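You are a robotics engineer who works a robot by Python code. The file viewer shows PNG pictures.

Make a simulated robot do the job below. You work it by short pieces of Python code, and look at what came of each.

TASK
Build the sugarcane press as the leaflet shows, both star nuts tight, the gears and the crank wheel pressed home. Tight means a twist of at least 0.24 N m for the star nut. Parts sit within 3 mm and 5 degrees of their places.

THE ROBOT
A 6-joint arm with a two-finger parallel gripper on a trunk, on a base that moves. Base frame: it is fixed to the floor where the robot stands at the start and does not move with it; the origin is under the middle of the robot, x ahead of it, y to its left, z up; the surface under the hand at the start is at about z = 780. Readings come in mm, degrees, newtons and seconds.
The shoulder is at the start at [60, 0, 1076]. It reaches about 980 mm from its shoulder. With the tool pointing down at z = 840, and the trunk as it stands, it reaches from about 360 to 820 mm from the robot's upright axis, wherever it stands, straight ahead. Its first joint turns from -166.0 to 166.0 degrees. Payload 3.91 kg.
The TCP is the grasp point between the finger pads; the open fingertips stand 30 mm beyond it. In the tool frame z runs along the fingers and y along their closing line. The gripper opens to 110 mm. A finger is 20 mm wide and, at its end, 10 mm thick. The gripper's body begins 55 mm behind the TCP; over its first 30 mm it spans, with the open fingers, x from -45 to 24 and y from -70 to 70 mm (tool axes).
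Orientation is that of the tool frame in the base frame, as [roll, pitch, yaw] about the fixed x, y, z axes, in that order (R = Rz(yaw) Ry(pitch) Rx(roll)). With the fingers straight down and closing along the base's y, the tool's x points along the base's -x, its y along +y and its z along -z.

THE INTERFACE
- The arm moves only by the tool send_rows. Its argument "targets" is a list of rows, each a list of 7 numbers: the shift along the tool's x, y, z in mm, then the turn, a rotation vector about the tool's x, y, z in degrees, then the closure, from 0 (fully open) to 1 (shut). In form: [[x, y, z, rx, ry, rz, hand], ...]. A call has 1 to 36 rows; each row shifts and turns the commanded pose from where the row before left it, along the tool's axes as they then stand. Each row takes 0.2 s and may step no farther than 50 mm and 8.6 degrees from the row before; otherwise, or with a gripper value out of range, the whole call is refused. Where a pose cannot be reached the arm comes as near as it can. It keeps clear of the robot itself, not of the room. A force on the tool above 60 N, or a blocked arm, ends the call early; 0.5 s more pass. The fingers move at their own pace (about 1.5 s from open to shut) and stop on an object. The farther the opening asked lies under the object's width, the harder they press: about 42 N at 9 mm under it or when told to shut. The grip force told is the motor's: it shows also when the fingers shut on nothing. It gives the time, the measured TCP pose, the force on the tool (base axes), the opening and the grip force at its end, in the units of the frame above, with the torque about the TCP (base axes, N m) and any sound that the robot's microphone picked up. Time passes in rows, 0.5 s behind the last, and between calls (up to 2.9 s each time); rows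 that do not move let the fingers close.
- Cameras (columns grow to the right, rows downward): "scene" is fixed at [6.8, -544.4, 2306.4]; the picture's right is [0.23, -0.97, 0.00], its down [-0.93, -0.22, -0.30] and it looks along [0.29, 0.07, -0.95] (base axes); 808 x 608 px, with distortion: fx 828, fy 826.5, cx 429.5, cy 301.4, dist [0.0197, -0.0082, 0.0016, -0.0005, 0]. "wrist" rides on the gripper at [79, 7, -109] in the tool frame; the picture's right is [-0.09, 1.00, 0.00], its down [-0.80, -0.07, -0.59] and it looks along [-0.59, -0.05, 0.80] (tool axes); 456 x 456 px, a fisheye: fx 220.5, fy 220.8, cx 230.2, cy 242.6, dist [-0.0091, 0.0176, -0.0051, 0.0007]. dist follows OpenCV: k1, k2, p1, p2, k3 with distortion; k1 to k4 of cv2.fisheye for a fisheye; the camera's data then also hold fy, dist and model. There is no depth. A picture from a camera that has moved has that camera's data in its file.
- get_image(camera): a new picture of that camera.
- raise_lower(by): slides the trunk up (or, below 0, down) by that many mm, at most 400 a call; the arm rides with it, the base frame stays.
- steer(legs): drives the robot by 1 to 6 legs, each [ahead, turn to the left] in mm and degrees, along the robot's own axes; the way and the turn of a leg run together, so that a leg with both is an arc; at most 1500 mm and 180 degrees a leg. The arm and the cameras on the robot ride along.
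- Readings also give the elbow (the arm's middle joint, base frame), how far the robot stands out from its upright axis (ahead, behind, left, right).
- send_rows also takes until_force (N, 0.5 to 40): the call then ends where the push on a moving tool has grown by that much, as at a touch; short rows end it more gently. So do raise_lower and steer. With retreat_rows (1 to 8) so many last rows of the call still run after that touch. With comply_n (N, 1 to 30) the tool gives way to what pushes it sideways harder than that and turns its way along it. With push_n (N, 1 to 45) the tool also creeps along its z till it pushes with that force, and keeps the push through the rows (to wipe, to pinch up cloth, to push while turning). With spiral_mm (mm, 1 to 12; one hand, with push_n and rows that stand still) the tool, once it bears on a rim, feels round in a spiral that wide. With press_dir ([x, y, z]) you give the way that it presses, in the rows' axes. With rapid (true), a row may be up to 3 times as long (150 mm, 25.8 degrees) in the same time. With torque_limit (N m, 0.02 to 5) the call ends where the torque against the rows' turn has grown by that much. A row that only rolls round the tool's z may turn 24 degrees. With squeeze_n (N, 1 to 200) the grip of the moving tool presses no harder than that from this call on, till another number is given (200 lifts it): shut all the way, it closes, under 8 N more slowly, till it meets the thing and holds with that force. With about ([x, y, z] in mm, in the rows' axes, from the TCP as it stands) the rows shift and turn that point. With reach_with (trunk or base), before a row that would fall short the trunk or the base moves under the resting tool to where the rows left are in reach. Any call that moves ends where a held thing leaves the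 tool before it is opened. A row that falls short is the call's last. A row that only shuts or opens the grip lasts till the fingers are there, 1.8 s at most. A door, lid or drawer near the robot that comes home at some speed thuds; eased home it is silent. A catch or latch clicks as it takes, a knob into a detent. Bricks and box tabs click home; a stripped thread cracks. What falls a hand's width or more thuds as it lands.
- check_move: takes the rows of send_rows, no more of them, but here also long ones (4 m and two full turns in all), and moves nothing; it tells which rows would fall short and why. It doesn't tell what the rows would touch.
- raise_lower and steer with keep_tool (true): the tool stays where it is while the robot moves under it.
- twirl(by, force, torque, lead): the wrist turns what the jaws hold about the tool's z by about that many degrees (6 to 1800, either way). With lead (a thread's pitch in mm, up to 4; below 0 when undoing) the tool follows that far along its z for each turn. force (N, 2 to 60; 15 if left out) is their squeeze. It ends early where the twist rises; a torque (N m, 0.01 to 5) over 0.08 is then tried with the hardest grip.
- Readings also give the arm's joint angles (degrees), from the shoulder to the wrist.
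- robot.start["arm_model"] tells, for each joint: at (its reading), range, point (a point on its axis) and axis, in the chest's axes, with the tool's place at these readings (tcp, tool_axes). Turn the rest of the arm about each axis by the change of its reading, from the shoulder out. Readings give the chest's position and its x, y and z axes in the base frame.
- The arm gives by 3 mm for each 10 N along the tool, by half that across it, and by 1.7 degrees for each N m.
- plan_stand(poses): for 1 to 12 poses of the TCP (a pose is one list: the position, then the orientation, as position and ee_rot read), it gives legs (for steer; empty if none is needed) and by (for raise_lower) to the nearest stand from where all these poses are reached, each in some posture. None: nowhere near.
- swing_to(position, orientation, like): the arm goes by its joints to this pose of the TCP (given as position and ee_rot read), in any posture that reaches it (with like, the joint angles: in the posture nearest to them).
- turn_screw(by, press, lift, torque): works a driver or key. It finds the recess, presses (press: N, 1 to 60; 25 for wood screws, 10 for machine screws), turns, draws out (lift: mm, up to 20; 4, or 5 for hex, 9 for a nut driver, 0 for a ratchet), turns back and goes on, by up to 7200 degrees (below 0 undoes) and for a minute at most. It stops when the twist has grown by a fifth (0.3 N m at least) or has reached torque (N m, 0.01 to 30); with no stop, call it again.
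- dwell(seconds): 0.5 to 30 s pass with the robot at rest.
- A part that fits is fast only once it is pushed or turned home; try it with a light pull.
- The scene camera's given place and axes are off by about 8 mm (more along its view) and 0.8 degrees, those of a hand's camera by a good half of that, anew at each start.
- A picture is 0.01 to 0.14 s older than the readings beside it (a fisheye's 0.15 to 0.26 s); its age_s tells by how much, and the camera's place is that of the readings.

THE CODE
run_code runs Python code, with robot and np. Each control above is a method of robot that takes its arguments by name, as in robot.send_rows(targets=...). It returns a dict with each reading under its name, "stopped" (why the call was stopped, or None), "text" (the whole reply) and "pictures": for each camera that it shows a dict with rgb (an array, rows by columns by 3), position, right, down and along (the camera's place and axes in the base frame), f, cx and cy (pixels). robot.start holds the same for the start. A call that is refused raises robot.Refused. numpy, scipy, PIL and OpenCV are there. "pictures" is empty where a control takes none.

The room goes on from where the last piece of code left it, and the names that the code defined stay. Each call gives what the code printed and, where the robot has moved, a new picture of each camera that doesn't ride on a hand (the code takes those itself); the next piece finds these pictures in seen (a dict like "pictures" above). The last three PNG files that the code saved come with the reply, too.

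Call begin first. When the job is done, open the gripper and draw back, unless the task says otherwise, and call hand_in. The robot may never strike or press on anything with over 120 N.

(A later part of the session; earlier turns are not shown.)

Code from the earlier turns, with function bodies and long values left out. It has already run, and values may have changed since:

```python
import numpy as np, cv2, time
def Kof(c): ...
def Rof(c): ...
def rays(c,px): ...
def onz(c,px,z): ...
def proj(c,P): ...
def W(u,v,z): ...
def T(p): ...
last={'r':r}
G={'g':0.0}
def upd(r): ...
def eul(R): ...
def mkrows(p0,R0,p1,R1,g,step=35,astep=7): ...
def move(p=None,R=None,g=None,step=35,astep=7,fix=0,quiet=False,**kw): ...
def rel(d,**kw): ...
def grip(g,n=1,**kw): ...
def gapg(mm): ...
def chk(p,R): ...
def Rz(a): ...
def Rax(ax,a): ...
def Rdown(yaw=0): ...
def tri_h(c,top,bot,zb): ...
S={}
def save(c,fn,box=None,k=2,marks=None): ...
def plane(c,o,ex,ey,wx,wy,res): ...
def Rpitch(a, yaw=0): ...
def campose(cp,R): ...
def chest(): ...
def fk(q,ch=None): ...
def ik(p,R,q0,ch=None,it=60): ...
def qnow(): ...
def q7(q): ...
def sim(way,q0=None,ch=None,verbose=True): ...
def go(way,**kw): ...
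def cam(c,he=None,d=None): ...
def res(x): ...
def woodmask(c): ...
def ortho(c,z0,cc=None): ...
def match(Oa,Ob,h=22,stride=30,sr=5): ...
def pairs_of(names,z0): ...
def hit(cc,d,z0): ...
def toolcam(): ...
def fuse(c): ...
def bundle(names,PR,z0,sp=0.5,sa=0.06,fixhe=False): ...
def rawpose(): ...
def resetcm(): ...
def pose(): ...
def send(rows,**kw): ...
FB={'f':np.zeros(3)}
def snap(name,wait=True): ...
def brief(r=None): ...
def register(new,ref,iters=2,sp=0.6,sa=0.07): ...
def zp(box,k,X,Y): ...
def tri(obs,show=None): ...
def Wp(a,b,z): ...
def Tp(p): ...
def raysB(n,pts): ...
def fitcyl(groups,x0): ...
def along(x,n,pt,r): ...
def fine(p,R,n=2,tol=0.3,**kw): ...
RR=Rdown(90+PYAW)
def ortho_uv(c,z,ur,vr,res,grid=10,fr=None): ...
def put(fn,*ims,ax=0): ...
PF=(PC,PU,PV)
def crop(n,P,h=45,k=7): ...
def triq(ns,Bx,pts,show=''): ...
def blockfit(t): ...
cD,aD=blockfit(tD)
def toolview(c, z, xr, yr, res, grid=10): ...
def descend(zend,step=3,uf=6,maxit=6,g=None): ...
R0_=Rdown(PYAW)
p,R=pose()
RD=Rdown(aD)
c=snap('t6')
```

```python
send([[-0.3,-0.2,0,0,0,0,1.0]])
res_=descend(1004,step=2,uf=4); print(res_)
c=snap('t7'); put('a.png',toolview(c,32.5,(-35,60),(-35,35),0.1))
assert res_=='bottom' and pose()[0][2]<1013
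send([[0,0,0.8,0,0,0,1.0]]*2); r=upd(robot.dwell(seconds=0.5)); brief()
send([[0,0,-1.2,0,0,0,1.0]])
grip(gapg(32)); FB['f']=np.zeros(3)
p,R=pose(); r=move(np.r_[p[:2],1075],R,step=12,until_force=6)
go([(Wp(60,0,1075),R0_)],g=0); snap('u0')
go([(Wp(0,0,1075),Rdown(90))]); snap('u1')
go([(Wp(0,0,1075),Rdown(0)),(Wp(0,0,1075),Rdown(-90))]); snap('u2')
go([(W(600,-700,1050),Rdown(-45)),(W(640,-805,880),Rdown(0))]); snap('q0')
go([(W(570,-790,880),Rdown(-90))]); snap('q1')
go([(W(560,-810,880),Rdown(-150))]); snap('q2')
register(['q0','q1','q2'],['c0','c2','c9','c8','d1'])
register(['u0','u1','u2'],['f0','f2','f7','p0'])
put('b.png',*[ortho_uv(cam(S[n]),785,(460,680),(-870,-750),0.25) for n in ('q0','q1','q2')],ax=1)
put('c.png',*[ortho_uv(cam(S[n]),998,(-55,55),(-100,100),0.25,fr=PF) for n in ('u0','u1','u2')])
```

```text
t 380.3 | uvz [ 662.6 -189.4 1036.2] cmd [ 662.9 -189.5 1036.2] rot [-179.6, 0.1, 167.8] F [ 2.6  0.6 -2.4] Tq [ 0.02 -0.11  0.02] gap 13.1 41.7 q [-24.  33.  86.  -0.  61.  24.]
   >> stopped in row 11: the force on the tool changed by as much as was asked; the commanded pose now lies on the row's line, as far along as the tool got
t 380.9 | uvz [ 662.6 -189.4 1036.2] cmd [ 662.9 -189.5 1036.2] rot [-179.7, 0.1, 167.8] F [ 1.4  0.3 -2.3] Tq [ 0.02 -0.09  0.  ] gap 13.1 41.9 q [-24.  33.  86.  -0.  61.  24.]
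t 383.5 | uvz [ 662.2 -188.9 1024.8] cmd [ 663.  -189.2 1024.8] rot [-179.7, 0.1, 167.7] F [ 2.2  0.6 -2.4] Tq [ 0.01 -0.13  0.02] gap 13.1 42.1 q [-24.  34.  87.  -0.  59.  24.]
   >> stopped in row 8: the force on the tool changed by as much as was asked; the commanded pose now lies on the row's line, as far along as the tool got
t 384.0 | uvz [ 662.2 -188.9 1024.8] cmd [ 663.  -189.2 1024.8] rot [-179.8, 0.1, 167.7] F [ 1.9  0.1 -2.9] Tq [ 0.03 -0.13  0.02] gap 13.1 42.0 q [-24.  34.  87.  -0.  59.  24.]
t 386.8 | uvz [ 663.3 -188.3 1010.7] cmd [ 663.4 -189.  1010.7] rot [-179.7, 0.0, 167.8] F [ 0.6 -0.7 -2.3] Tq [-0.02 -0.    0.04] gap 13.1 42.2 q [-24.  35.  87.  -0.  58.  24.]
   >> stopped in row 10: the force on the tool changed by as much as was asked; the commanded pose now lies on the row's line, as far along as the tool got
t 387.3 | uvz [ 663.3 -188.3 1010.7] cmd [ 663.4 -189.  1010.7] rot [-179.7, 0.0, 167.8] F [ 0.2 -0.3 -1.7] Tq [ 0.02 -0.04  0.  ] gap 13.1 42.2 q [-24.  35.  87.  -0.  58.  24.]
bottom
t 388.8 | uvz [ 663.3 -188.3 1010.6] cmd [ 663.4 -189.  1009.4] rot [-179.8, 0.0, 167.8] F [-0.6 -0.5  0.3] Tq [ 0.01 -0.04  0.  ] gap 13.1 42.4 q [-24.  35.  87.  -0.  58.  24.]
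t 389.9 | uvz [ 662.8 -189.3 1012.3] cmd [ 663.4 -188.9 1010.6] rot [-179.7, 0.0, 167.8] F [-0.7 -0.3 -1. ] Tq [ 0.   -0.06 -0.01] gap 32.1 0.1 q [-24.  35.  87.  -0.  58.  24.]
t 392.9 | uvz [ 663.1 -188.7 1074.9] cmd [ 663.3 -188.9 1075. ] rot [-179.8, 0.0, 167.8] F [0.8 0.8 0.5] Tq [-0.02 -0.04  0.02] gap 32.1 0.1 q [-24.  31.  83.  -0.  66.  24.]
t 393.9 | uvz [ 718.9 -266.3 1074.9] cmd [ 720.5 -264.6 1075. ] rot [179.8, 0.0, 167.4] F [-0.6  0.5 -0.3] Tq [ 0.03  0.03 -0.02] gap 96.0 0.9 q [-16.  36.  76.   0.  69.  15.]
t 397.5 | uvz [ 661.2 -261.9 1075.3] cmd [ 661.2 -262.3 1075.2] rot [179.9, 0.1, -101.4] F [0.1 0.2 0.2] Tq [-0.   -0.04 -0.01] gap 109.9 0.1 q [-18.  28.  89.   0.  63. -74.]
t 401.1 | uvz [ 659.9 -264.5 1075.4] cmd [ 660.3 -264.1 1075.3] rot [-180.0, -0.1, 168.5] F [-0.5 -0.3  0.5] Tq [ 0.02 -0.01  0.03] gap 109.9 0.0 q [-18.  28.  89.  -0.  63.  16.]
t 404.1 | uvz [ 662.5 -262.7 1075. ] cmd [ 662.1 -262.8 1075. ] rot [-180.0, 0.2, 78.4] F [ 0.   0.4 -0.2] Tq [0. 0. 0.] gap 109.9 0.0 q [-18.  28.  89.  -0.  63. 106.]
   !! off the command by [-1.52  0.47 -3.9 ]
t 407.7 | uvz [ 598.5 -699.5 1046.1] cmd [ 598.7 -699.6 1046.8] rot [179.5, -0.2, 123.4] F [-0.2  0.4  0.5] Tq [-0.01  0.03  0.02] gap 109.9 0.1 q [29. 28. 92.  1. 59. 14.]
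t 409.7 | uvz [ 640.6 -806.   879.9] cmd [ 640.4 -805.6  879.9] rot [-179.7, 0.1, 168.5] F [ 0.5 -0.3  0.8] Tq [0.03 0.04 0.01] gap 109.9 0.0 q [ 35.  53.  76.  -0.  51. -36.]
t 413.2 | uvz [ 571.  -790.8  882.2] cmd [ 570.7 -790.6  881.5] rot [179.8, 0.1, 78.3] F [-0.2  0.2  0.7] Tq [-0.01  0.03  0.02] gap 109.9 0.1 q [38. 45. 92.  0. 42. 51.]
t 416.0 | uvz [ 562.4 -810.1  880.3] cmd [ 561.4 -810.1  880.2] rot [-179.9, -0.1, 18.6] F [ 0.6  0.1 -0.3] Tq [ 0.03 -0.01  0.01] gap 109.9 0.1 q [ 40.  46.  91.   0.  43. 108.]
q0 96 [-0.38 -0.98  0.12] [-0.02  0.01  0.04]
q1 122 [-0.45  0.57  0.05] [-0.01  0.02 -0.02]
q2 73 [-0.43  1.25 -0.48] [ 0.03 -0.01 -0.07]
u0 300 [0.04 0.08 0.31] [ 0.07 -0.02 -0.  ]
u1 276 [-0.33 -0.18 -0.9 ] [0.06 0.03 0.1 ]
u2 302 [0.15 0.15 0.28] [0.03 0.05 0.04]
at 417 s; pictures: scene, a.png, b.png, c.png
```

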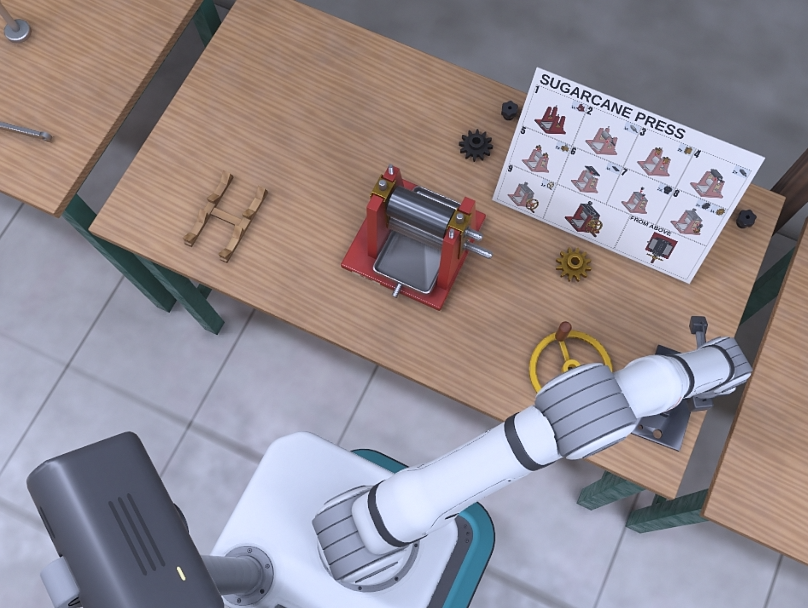

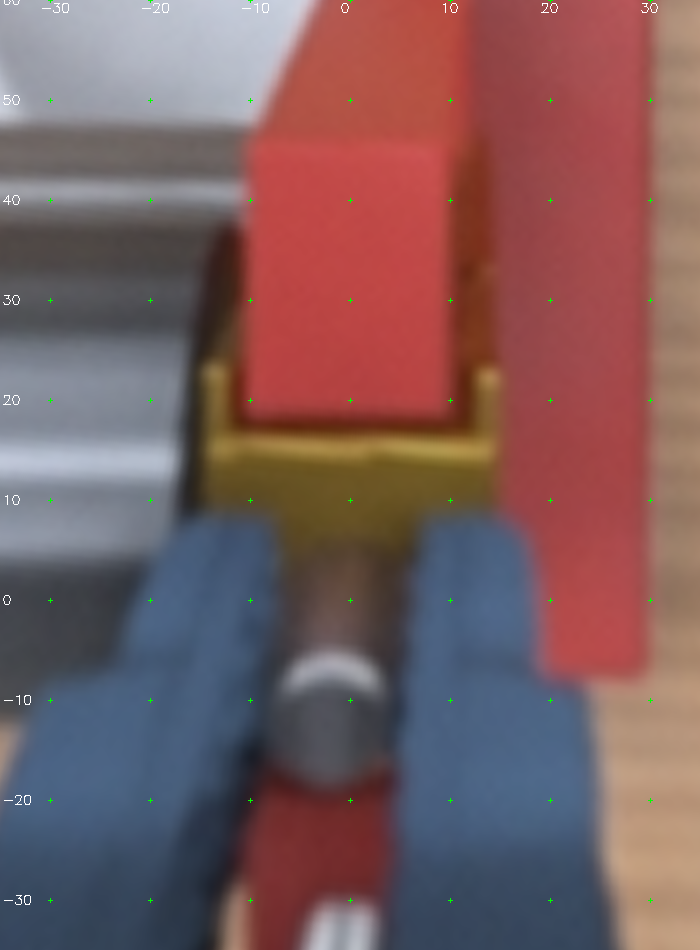

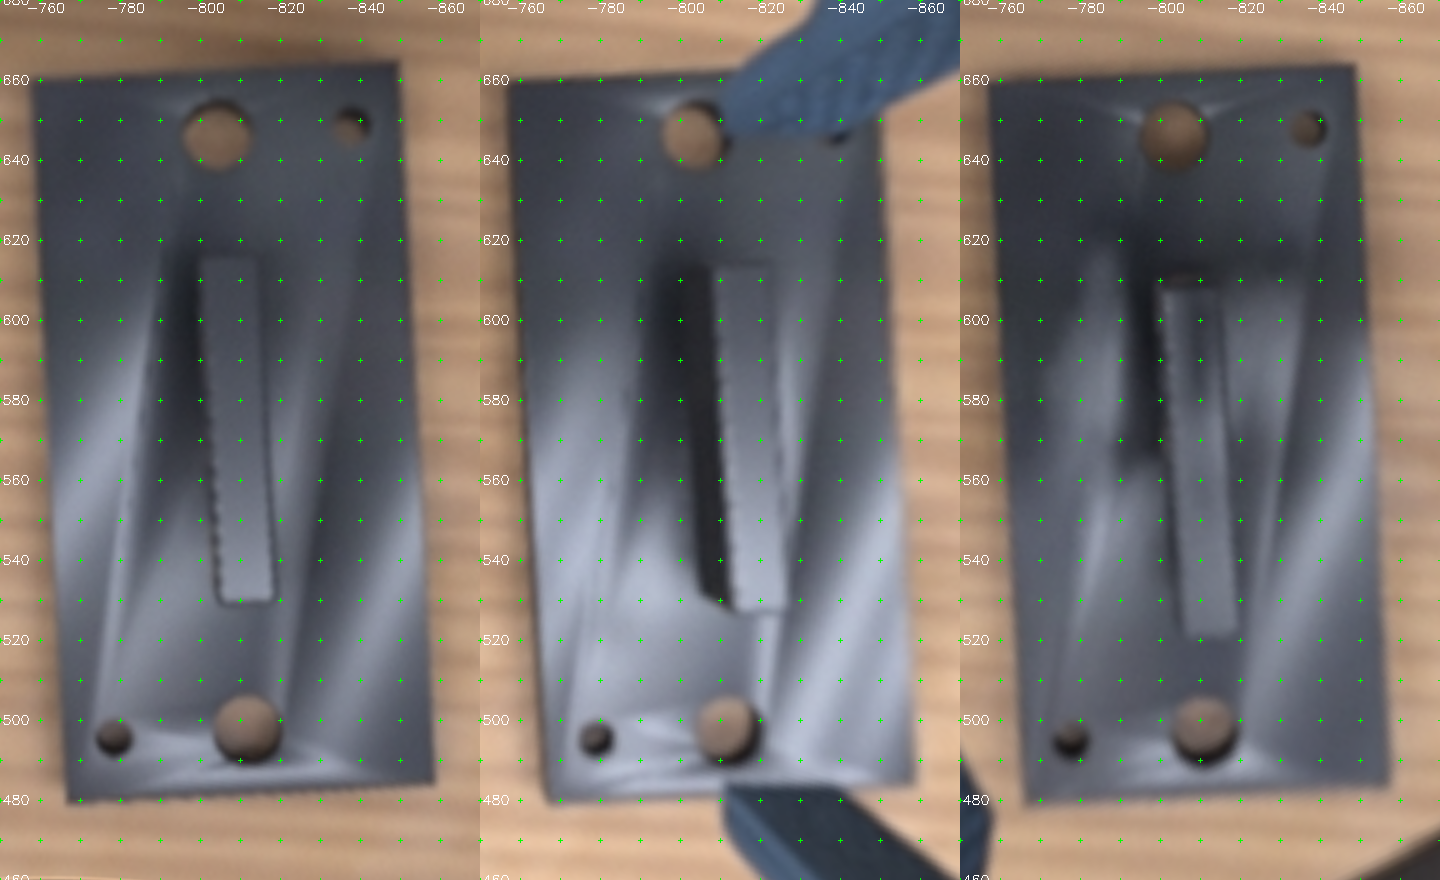

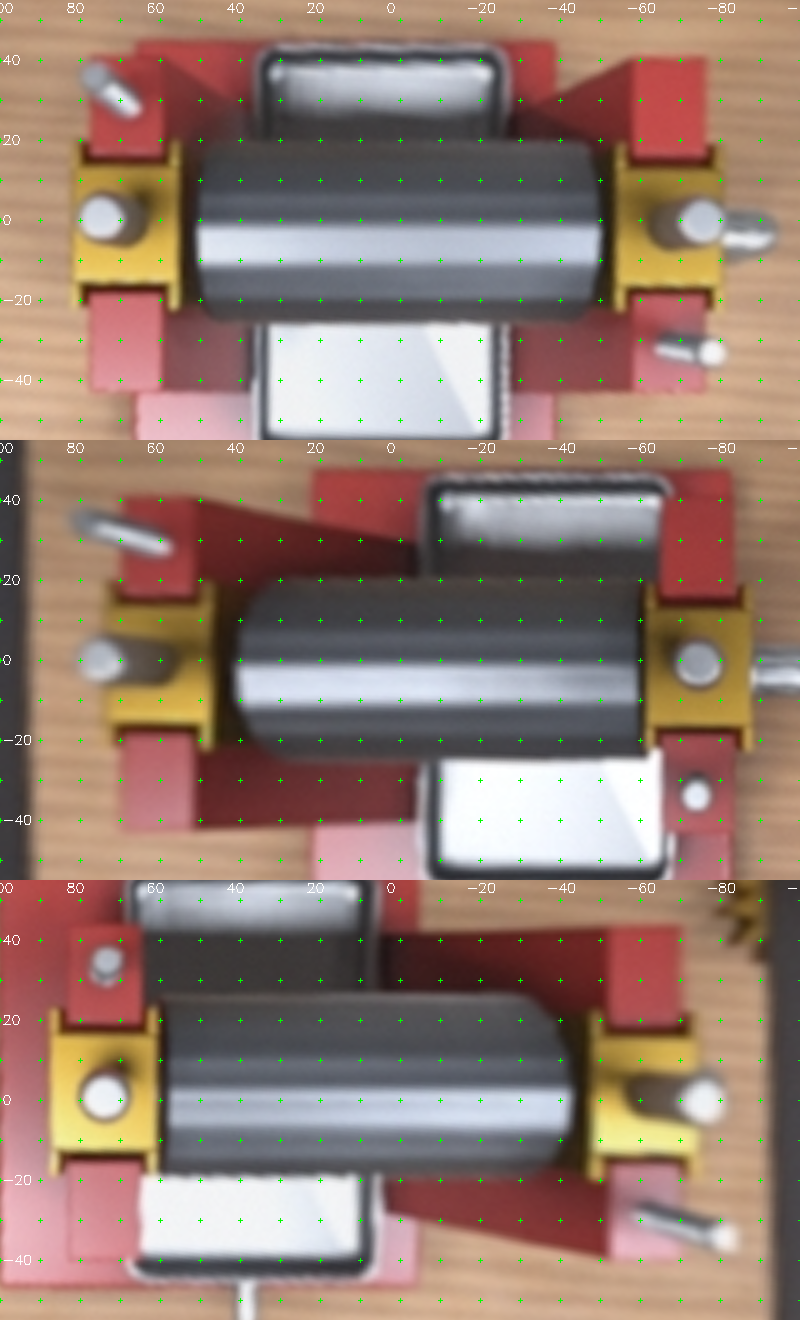

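```python
RP=Rdown(2.92); cP=np.array([571.7,-807.9])
go([(W(565,-808,880),Rdown(-70)),(W(*cP,865),RP)],g=gapg(34))
r=move(W(*cP,819),RP,step=8,until_force=5)
fine(W(*cP,819),RP)
c=snap('q3')
put('a.png',toolview(c,34,(-50,100),(-55,55),0.15))
```

```text
t 419.3 | uvz [ 563.4 -807.2  879.4] cmd [ 564.  -807.5  879.6] rot [179.9, 0.1, 98.8] F [ 0.2 -0.7 -0.3] Tq [-0.    0.02  0.  ] gap 34.0 0.1 q [39. 46. 91.  0. 43. 29.]
t 422.0 | uvz [ 570.5 -806.8  865.5] cmd [ 570.9 -807.2  865.3] rot [180.0, -0.1, 171.5] F [0.2 0.2 0.4] Tq [-0.02 -0.01  0.02] gap 34.0 0.1 q [ 39.  48.  90.  -0.  43. -43.]
t 424.3 | uvz [ 572.3 -807.9  818.3] cmd [ 571.9 -807.9  818.7] rot [180.0, -0.1, 171.3] F [-0.8  0.1  0.7] Tq [0.   0.   0.02] gap 34.0 0.1 q [ 39.  53.  89.  -0.  39. -43.]
t 425.1 | uvz [ 570.7 -808.7  818.4] cmd [ 571.5 -808.1  818.9] rot [180.0, -0.1, 171.3] F [-0.2 -0.4 -0.2] Tq [0.04 0.06 0.  ] gap 34.0 0.0 q [ 39.  52.  89.  -0.  39. -43.]
at 426 s; pictures: scene, a.png
```

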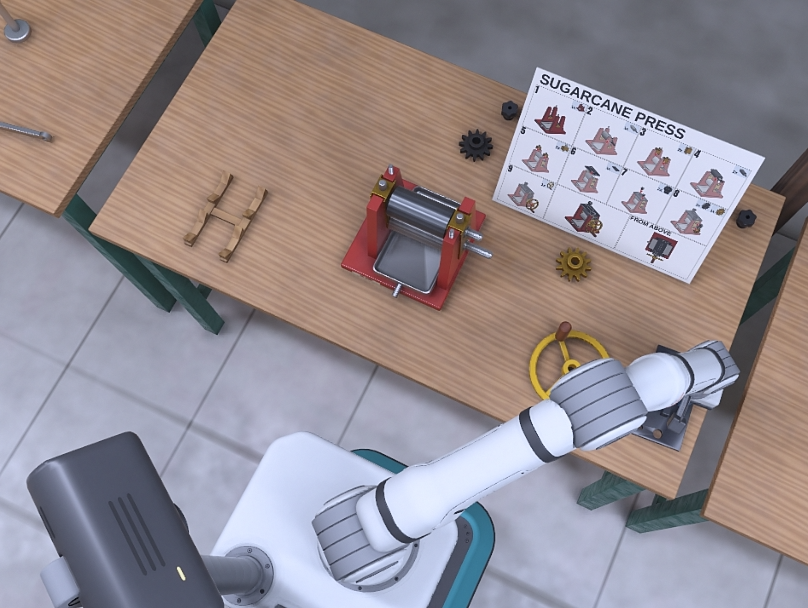

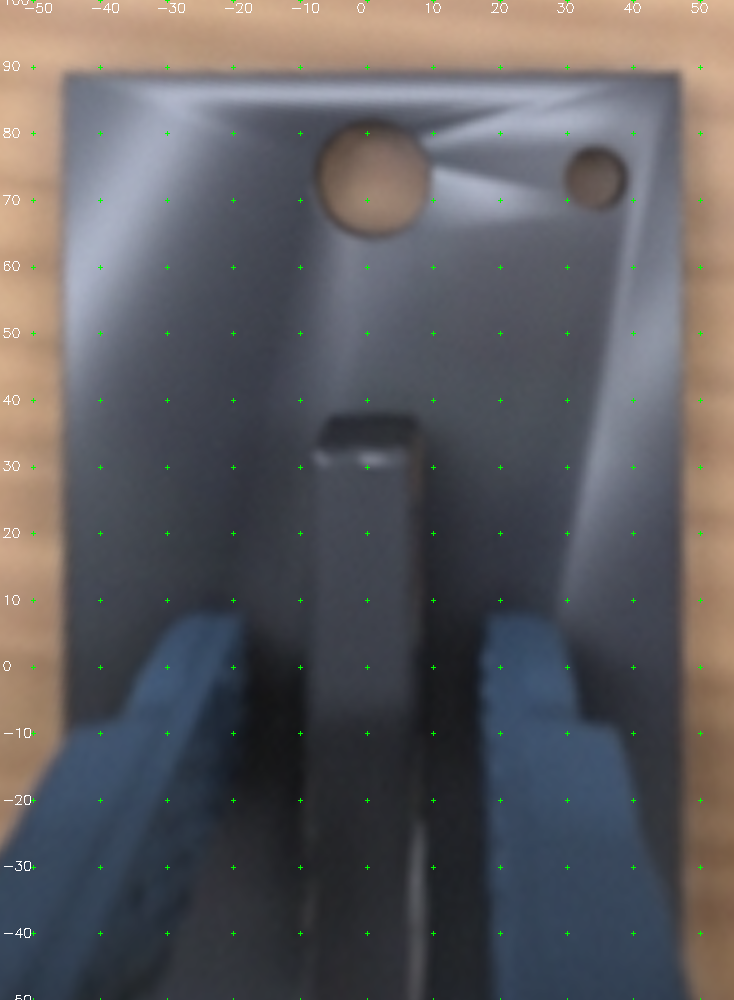

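```python
send([[-0.8,0.8,0,0,0,0,G['g']]])
grip(1.0)
rel((0,0,10),step=4); rel((0,0,30),step=10); c=snap('q4'); brief()
FB['f']=np.array([0,0,last['r']['mean force'][2]])
go([(W(560,-740,1000),RP),(W(580,-580,1095),Rdown(50)),(Wp(0,-0.3,1095),RR)],step=25,astep=5)
r=move(Wp(0,-0.3,1052),RR,step=6,until_force=4); fine(Wp(0,-0.3,1052),RR)
c=snap('q5')
put('a.png',toolview(S['q4'],34,(50,100),(-55,55),0.1),toolview(c,34,(50,100),(-55,55),0.1))
save(c,'b.png',(110,20,370,280),5)
```

```text
t 426.8 | uvz [ 572.7 -807.3  819. ] cmd [ 572.3 -807.3  818.9] rot [180.0, -0.1, 171.4] F [-0.2  0.2 -0. ] Tq [ 0.01 -0.01  0.02] gap 13.9 42.4 q [ 39.  52.  89.  -0.  39. -43.]
t 427.8 | uvz [ 573.4 -808.2  824.9] cmd [ 572.3 -807.4  828.8] rot [180.0, -0.2, 171.3] F [-0.3  0.  -9.1] Tq [ 0.01 -0.01  0.  ] gap 13.5 42.0 q [ 39.  52.  89.  -0.  40. -43.]
t 429.0 | uvz [ 573.4 -808.1  857.3] cmd [ 572.4 -807.4  858.9] rot [180.0, -0.2, 171.3] F [ 0.2  0.4 -8.9] Tq [-0.    0.01 -0.01] gap 13.5 42.3 q [ 39.  49.  89.  -0.  42. -43.]
t 429.5 | uvz [ 573.5 -808.2  857.3] cmd [ 572.4 -807.4  858.9] rot [180.0, -0.1, 171.3] F [-0.5 -0.3 -8.8] Tq [-0.02 -0.    0.  ] gap 13.5 42.1 q [ 39.  49.  89.  -0.  42. -43.]
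t 431.6 | uvz [ 562.3 -739.8  998.8] cmd [ 560.9 -739.9  999.5] rot [180.0, -0.2, 171.3] F [-0.9  1.  -9.5] Tq [-0.02 -0.01 -0.01] gap 13.5 42.4 q [ 34.  31.  97.  -0.  52. -38.]
t 434.0 | uvz [ 580.2 -582.6 1096.1] cmd [ 580.1 -581.5 1095.6] rot [179.8, 0.0, -141.5] F [ 0.8 -0.6 -9.5] Tq [ 0.01  0.03 -0.02] gap 13.5 41.9 q [ 18.  17. 102.   0.  61. -70.]
   !! off the command by [-2.4  3.2  2.1]
t 437.3 | uvz [ 658.7 -260.2 1097.1] cmd [ 659.3 -261.1 1096.5] rot [-179.8, 0.2, -102.5] F [ 0.2 -1.1 -9.6] Tq [ 0.01 -0.01  0.  ] gap 13.5 42.0 q [-18.  26.  88.   0.  66. -73.]
t 439.6 | uvz [ 661.6 -264.4 1051.1] cmd [ 661.3 -263.8 1051.6] rot [-179.8, 0.0, -102.4] F [-0.1  0.5 -9. ] Tq [0.04 0.03 0.02] gap 13.5 41.8 q [-17.  29.  91.   0.  60. -73.]
t 441.6 | uvz [ 662.4 -264.9 1051.6] cmd [ 661.4 -263.7 1051.9] rot [179.7, -0.2, -102.5] F [-0.4  0.3 -9.6] Tq [ 0.03 -0.04  0.03] gap 13.5 42.1 q [-18.  29.  91.  -0.  61. -73.]
at 442 s; pictures: scene, a.png, b.png
```

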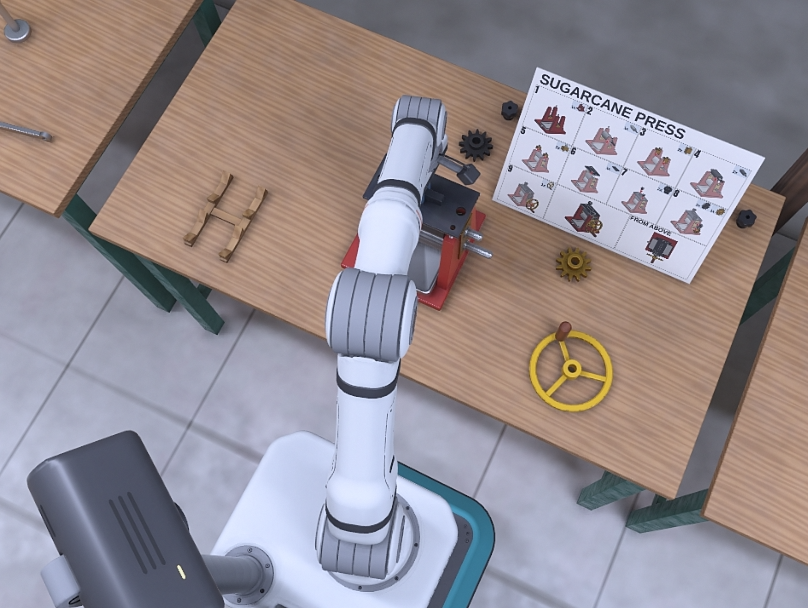

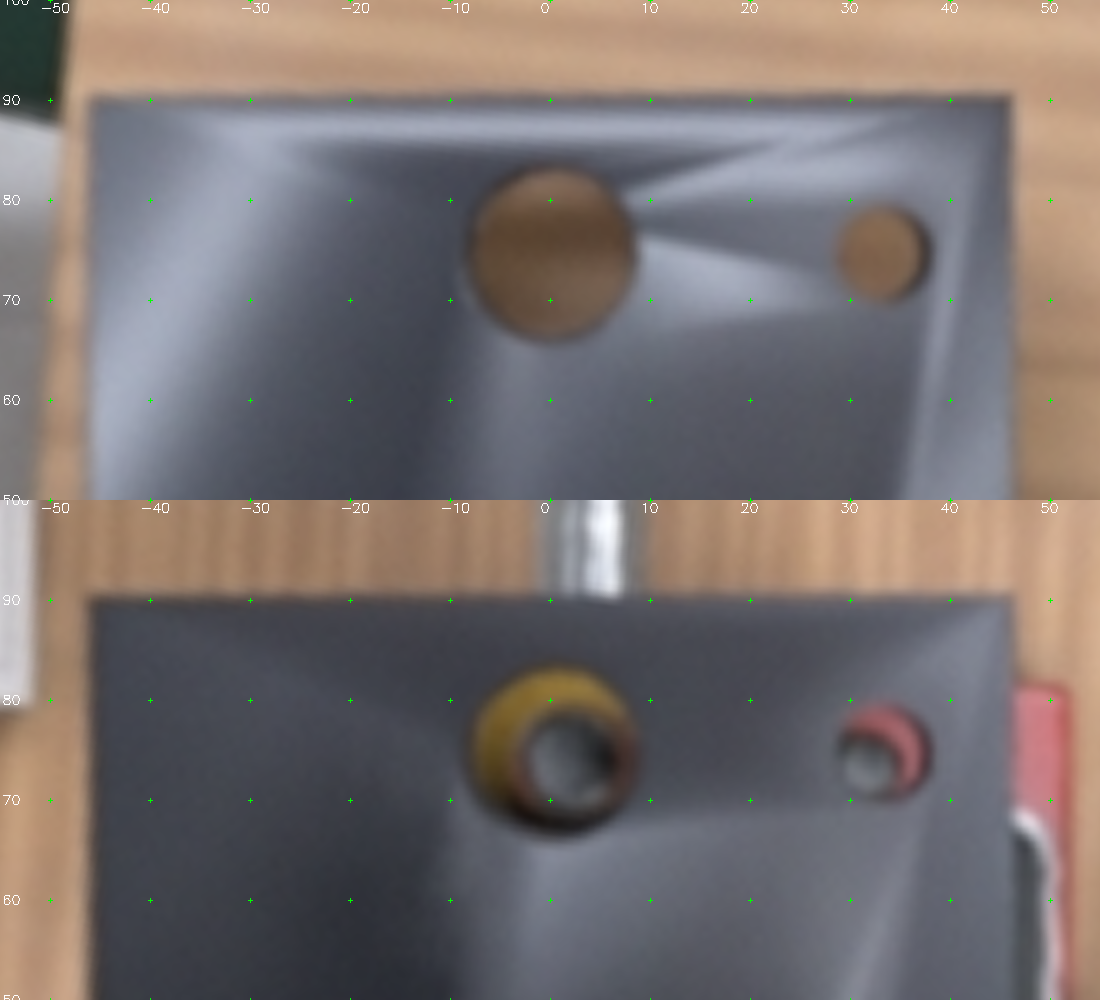

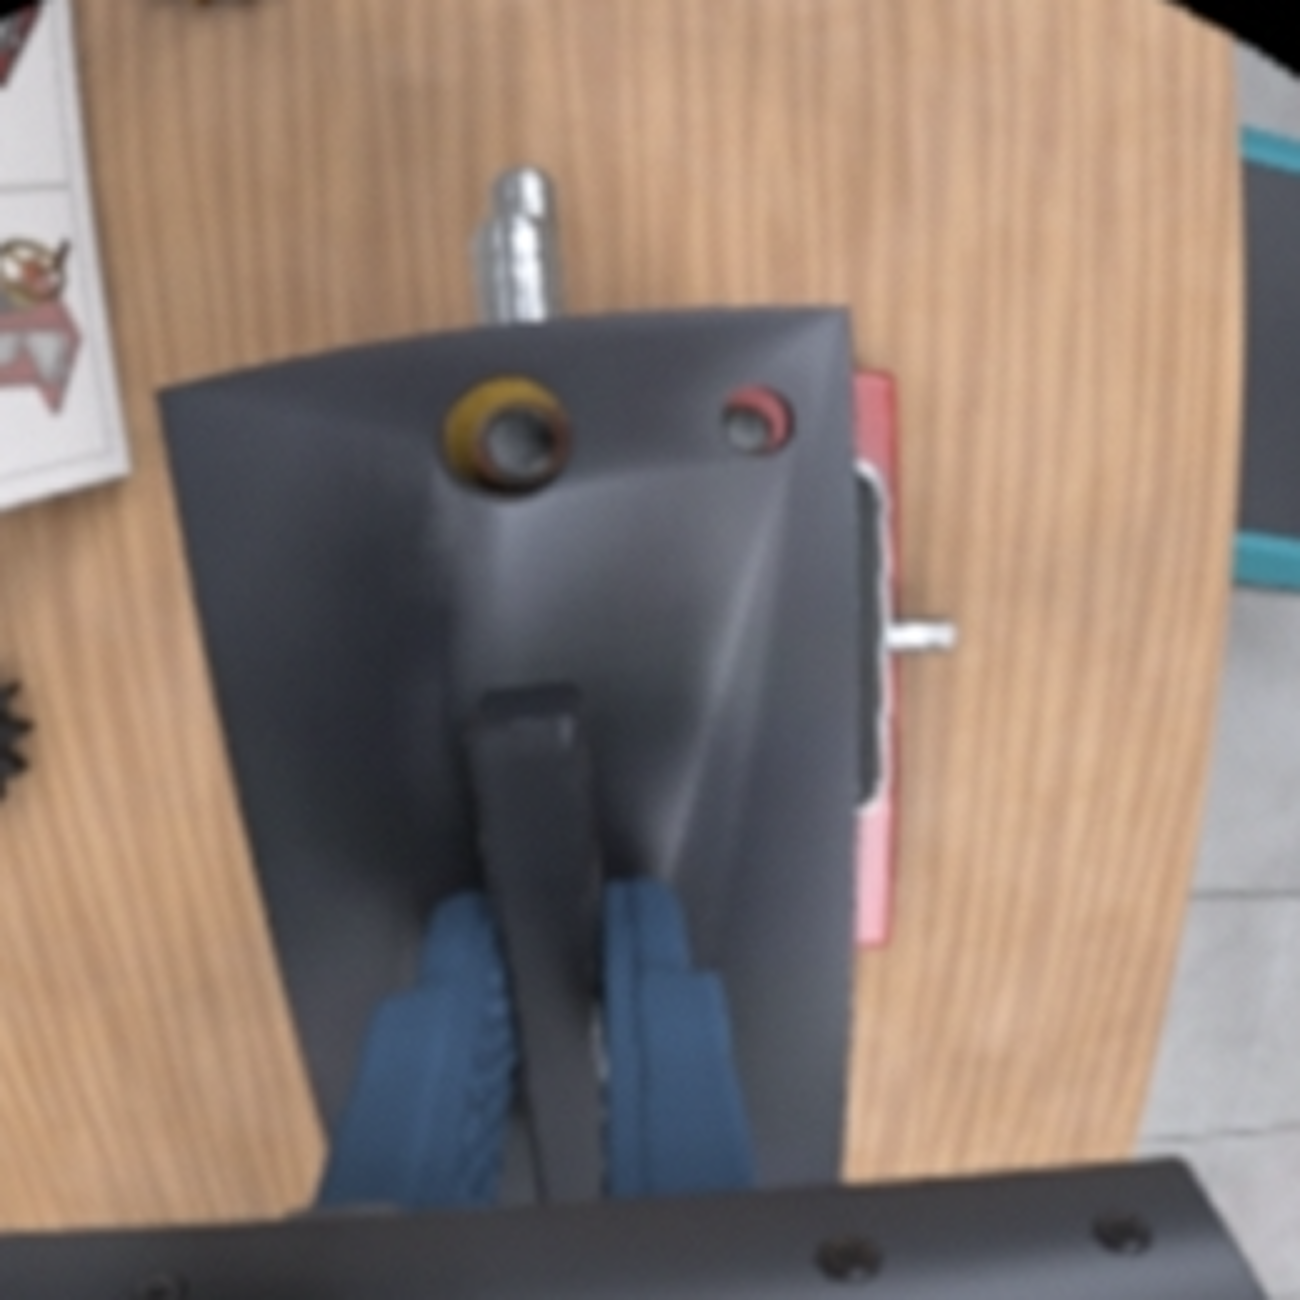

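```python
send([[-1.1,0.0,0,0,0,0,1.0]])
p,R=pose(); r=move(np.r_[p[:2],1036],R,step=1.5,until_force=3)
c=snap('q6'); brief()
put('a.png',toolview(c,34,(50,100),(-55,55),0.1))
```

```text
t 445.3 | uvz [ 662.2 -263.6 1036.1] cmd [ 661.5 -262.9 1036. ] rot [179.7, -0.2, -102.5] F [ 0.2  0.9 -9.7] Tq [-0.   -0.03 -0.01] gap 13.5 42.3 q [-18.  30.  92.  -0.  59. -73.]
t 445.8 | uvz [ 662.2 -263.6 1036.3] cmd [ 661.5 -262.9 1036. ] rot [179.7, -0.2, -102.5] F [-0.2  0.2 -9.6] Tq [0.02 0.02 0.02] gap 13.5 41.7 q [-18.  30.  92.  -0.  59. -73.]
at 446 s; pictures: scene, a.png
```

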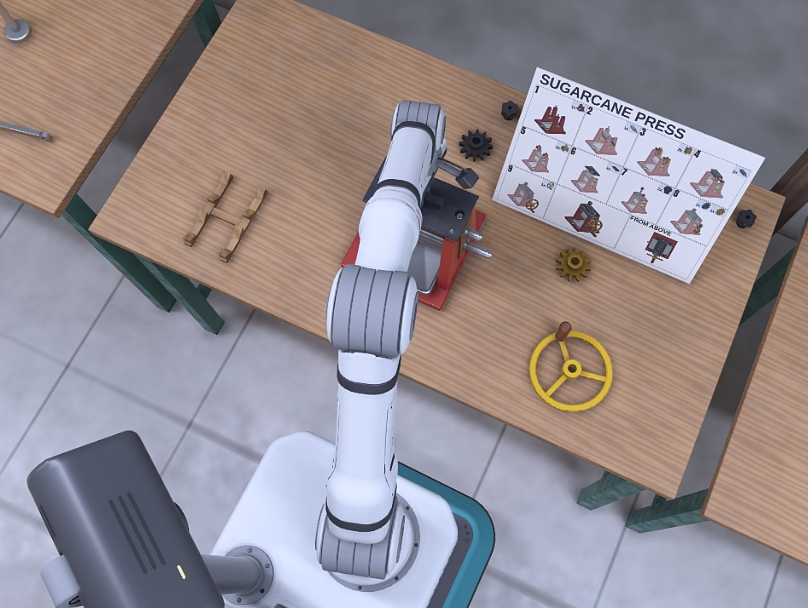

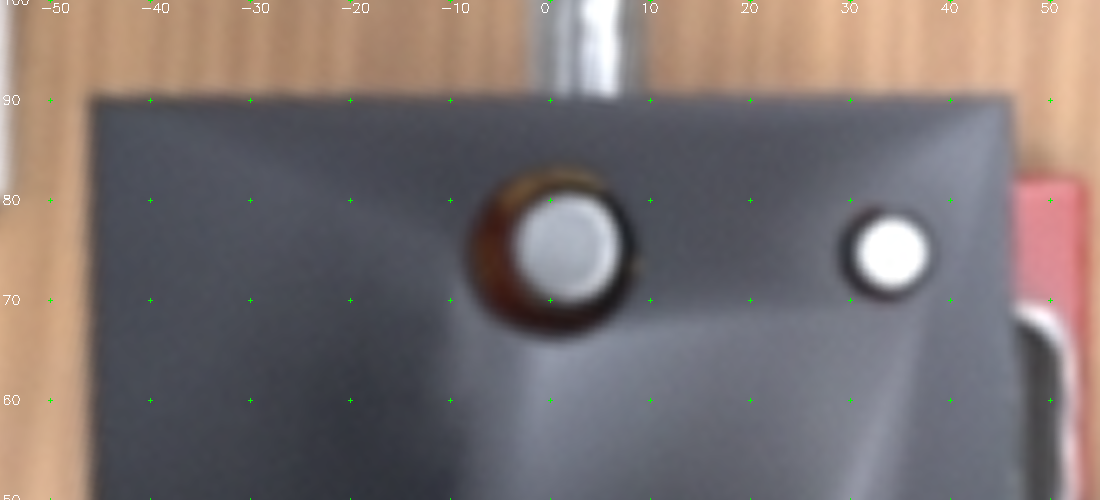

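```python
print(descend(1012,step=2,uf=5))
for i in range(4):
    send([[0,0,1.0,0,0,0,1.0]]); r=upd(robot.dwell(seconds=0.5)); brief()
    if r['mean force'][2]>0: break
c=snap('q7'); put('a.png',toolview(c,34,(50,100),(-55,55),0.1))
```

```text
t 448.7 | uvz [ 660.5 -263.6 1019.3] cmd [ 661.4 -263.  1019.3] rot [179.9, -0.2, -102.4] F [-0.   1.  -6.9] Tq [-0.14 -0.08  0.05] gap 13.5 41.5 q [-18.  31.  93.  -0.  56. -73.]
   >> stopped in row 12: the force on the tool changed by as much as was asked; the commanded pose now lies on the row's line, as far along as the tool got
t 449.2 | uvz [ 660.6 -263.6 1019.3] cmd [ 661.4 -263.  1019.3] rot [179.9, -0.2, -102.4] F [-0.4 -0.1 -7.2] Tq [-0.23  0.13 -0.01] gap 13.5 42.0 q [-18.  31.  93.  -0.  56. -73.]
bottom
t 450.1 | uvz [ 660.8 -263.6 1019.3] cmd [ 661.3 -263.  1018.3] rot [180.0, -0.2, -102.5] F [-0.5 -0.1 -5.4] Tq [ 0.37 -0.05 -0.05] gap 13.5 41.8 q [-18.  31.  93.  -0.  56. -73.]
t 450.9 | uvz [ 660.5 -263.7 1019.3] cmd [ 661.3 -263.1 1017.6] rot [180.0, -0.2, -102.4] F [-0.7  0.3 -4.9] Tq [-0.08 -0.06  0.03] gap 13.5 41.7 q [-18.  31.  93.  -0.  56. -73.]
t 451.7 | uvz [ 660.7 -263.6 1019.3] cmd [ 661.2 -263.2 1016.8] rot [180.0, -0.2, -102.5] F [-0.8 -0.1 -2.4] Tq [-0.07  0.03 -0.11] gap 13.6 41.5 q [-18.  31.  93.  -0.  56. -73.]
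t 452.5 | uvz [ 660.6 -263.7 1019.3] cmd [ 661.2 -263.2 1015.9] rot [180.0, -0.2, -102.4] F [-1.1 -0.3  0.6] Tq [0.6  0.03 0.19] gap 13.6 42.1 q [-18.  31.  93.  -0.  56. -73.]
at 453 s; pictures: scene, a.png
```

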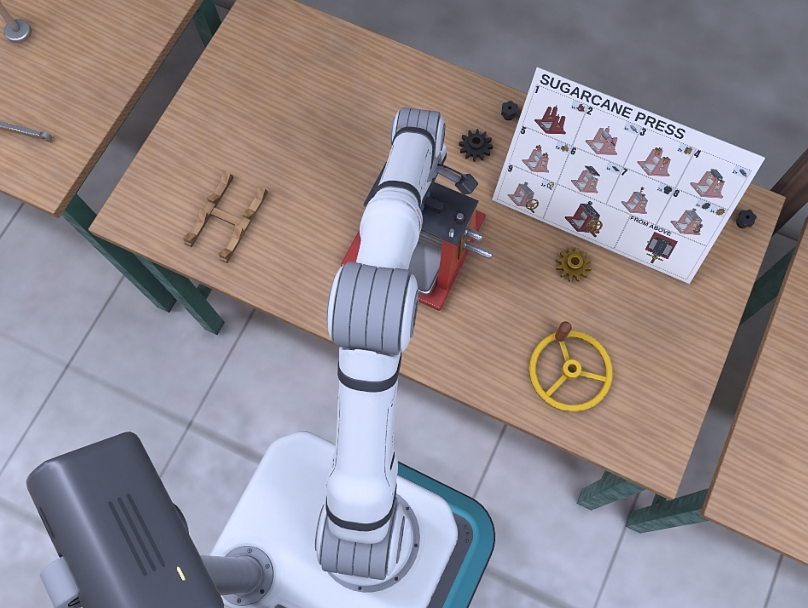

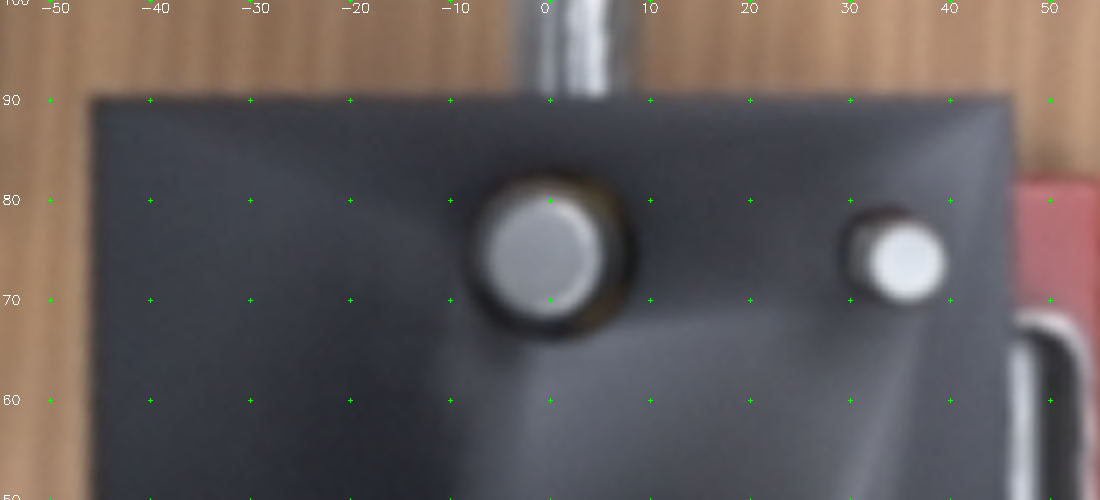

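```python
send([[0,0,-1.5,0,0,0,1.0]])
grip(gapg(34)); FB['f']=np.zeros(3); resetcm()
p,R=pose(); r=move(np.r_[p[:2],1090],RR,step=12,until_force=6)
go([(Wp(30,0,1100),Rdown(20))],g=0); c=snap('n0')
go([(W(850,-250,1080),Rpitch(30))]); c=snap('n1'); save(c,'a.png',(60,20,400,280),4)
go([(W(860,-190,960),Rpitch(30))]); c=snap('n2'); save(c,'b.png',(60,20,400,280),4)
go([(W(800,-250,1130),Rpitch(20)),(W(700,-600,1130),Rpitch(20,-20)),(W(800,-830,1030),Rpitch(30,-20))]); c=snap('n3'); save(c,'c.png',(60,20,400,280),4)
```

```text
t 455.8 | uvz [ 660.6 -263.7 1019.6] cmd [ 661.2 -263.2 1017.3] rot [180.0, -0.2, -102.5] F [-0.1 -0.  -0.9] Tq [ 0.   -0.02 -0.02] gap 33.6 0.1 q [-18.  31.  92.  -0.  56. -73.]
t 459.0 | uvz [ 659.8 -262.5 1088.7] cmd [ 660.2 -263.1 1089.3] rot [179.8, 0.2, -102.0] F [-0.4 -0.4 -0.1] Tq [-0.01 -0.01 -0.02] gap 33.6 0.1 q [-18.  27.  88.   0.  65. -74.]
t 461.5 | uvz [ 691.4 -262.4 1099.1] cmd [ 691.3 -262.9 1099.5] rot [179.9, 0.0, -171.3] F [-1.   0.2 -0.5] Tq [ 0.02  0.02 -0.02] gap 110.0 0.2 q [-17.  31.  80.   0.  69.  -5.]
t 463.6 | uvz [ 852.6 -250.8 1079.8] cmd [ 851.5 -250.5 1079.9] rot [179.7, 30.2, 168.3] F [ 0.5 -0.3 -0.2] Tq [ 0.01 -0.01  0.01] gap 110.0 0.0 q [-16.  42.  68. -11.  41.  21.]
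t 465.4 | uvz [ 859.7 -190.4  959.3] cmd [ 859.9 -190.2  959.7] rot [-179.8, 30.2, 168.5] F [0.4 0.5 0. ] Tq [ 0.03  0.02 -0.01] gap 110.0 0.0 q [-21.  53.  67. -19.  33.  33.]
t 467.6 | uvz [ 797.7 -249.1 1128.4] cmd [ 798.8 -249.5 1129.1] rot [180.0, 20.1, 168.6] F [-0.2 -0.5 -0.4] Tq [0.03 0.03 0.  ] gap 110.0 0.0 q [-17.  36.  68.  -6.  56.  18.]
t 470.3 | uvz [ 701.3 -598.  1131.2] cmd [ 701.  -598.5 1130.9] rot [-179.8, 20.0, 148.5] F [-1.1 -0.1  0. ] Tq [0.02 0.02 0.  ] gap 110.0 0.1 q [15. 22. 90. -2. 47.  4.]
t 472.4 | uvz [ 800.7 -830.  1031.8] cmd [ 800.4 -830.  1031.2] rot [179.6, 29.8, 148.2] F [ 0.  -0.7  0.2] Tq [0.01 0.01 0.03] gap 110.0 0.0 q [ 31.  52.  57.  10.  42. -18.]
at 473 s; pictures: scene, a.png, b.png, c.png
```

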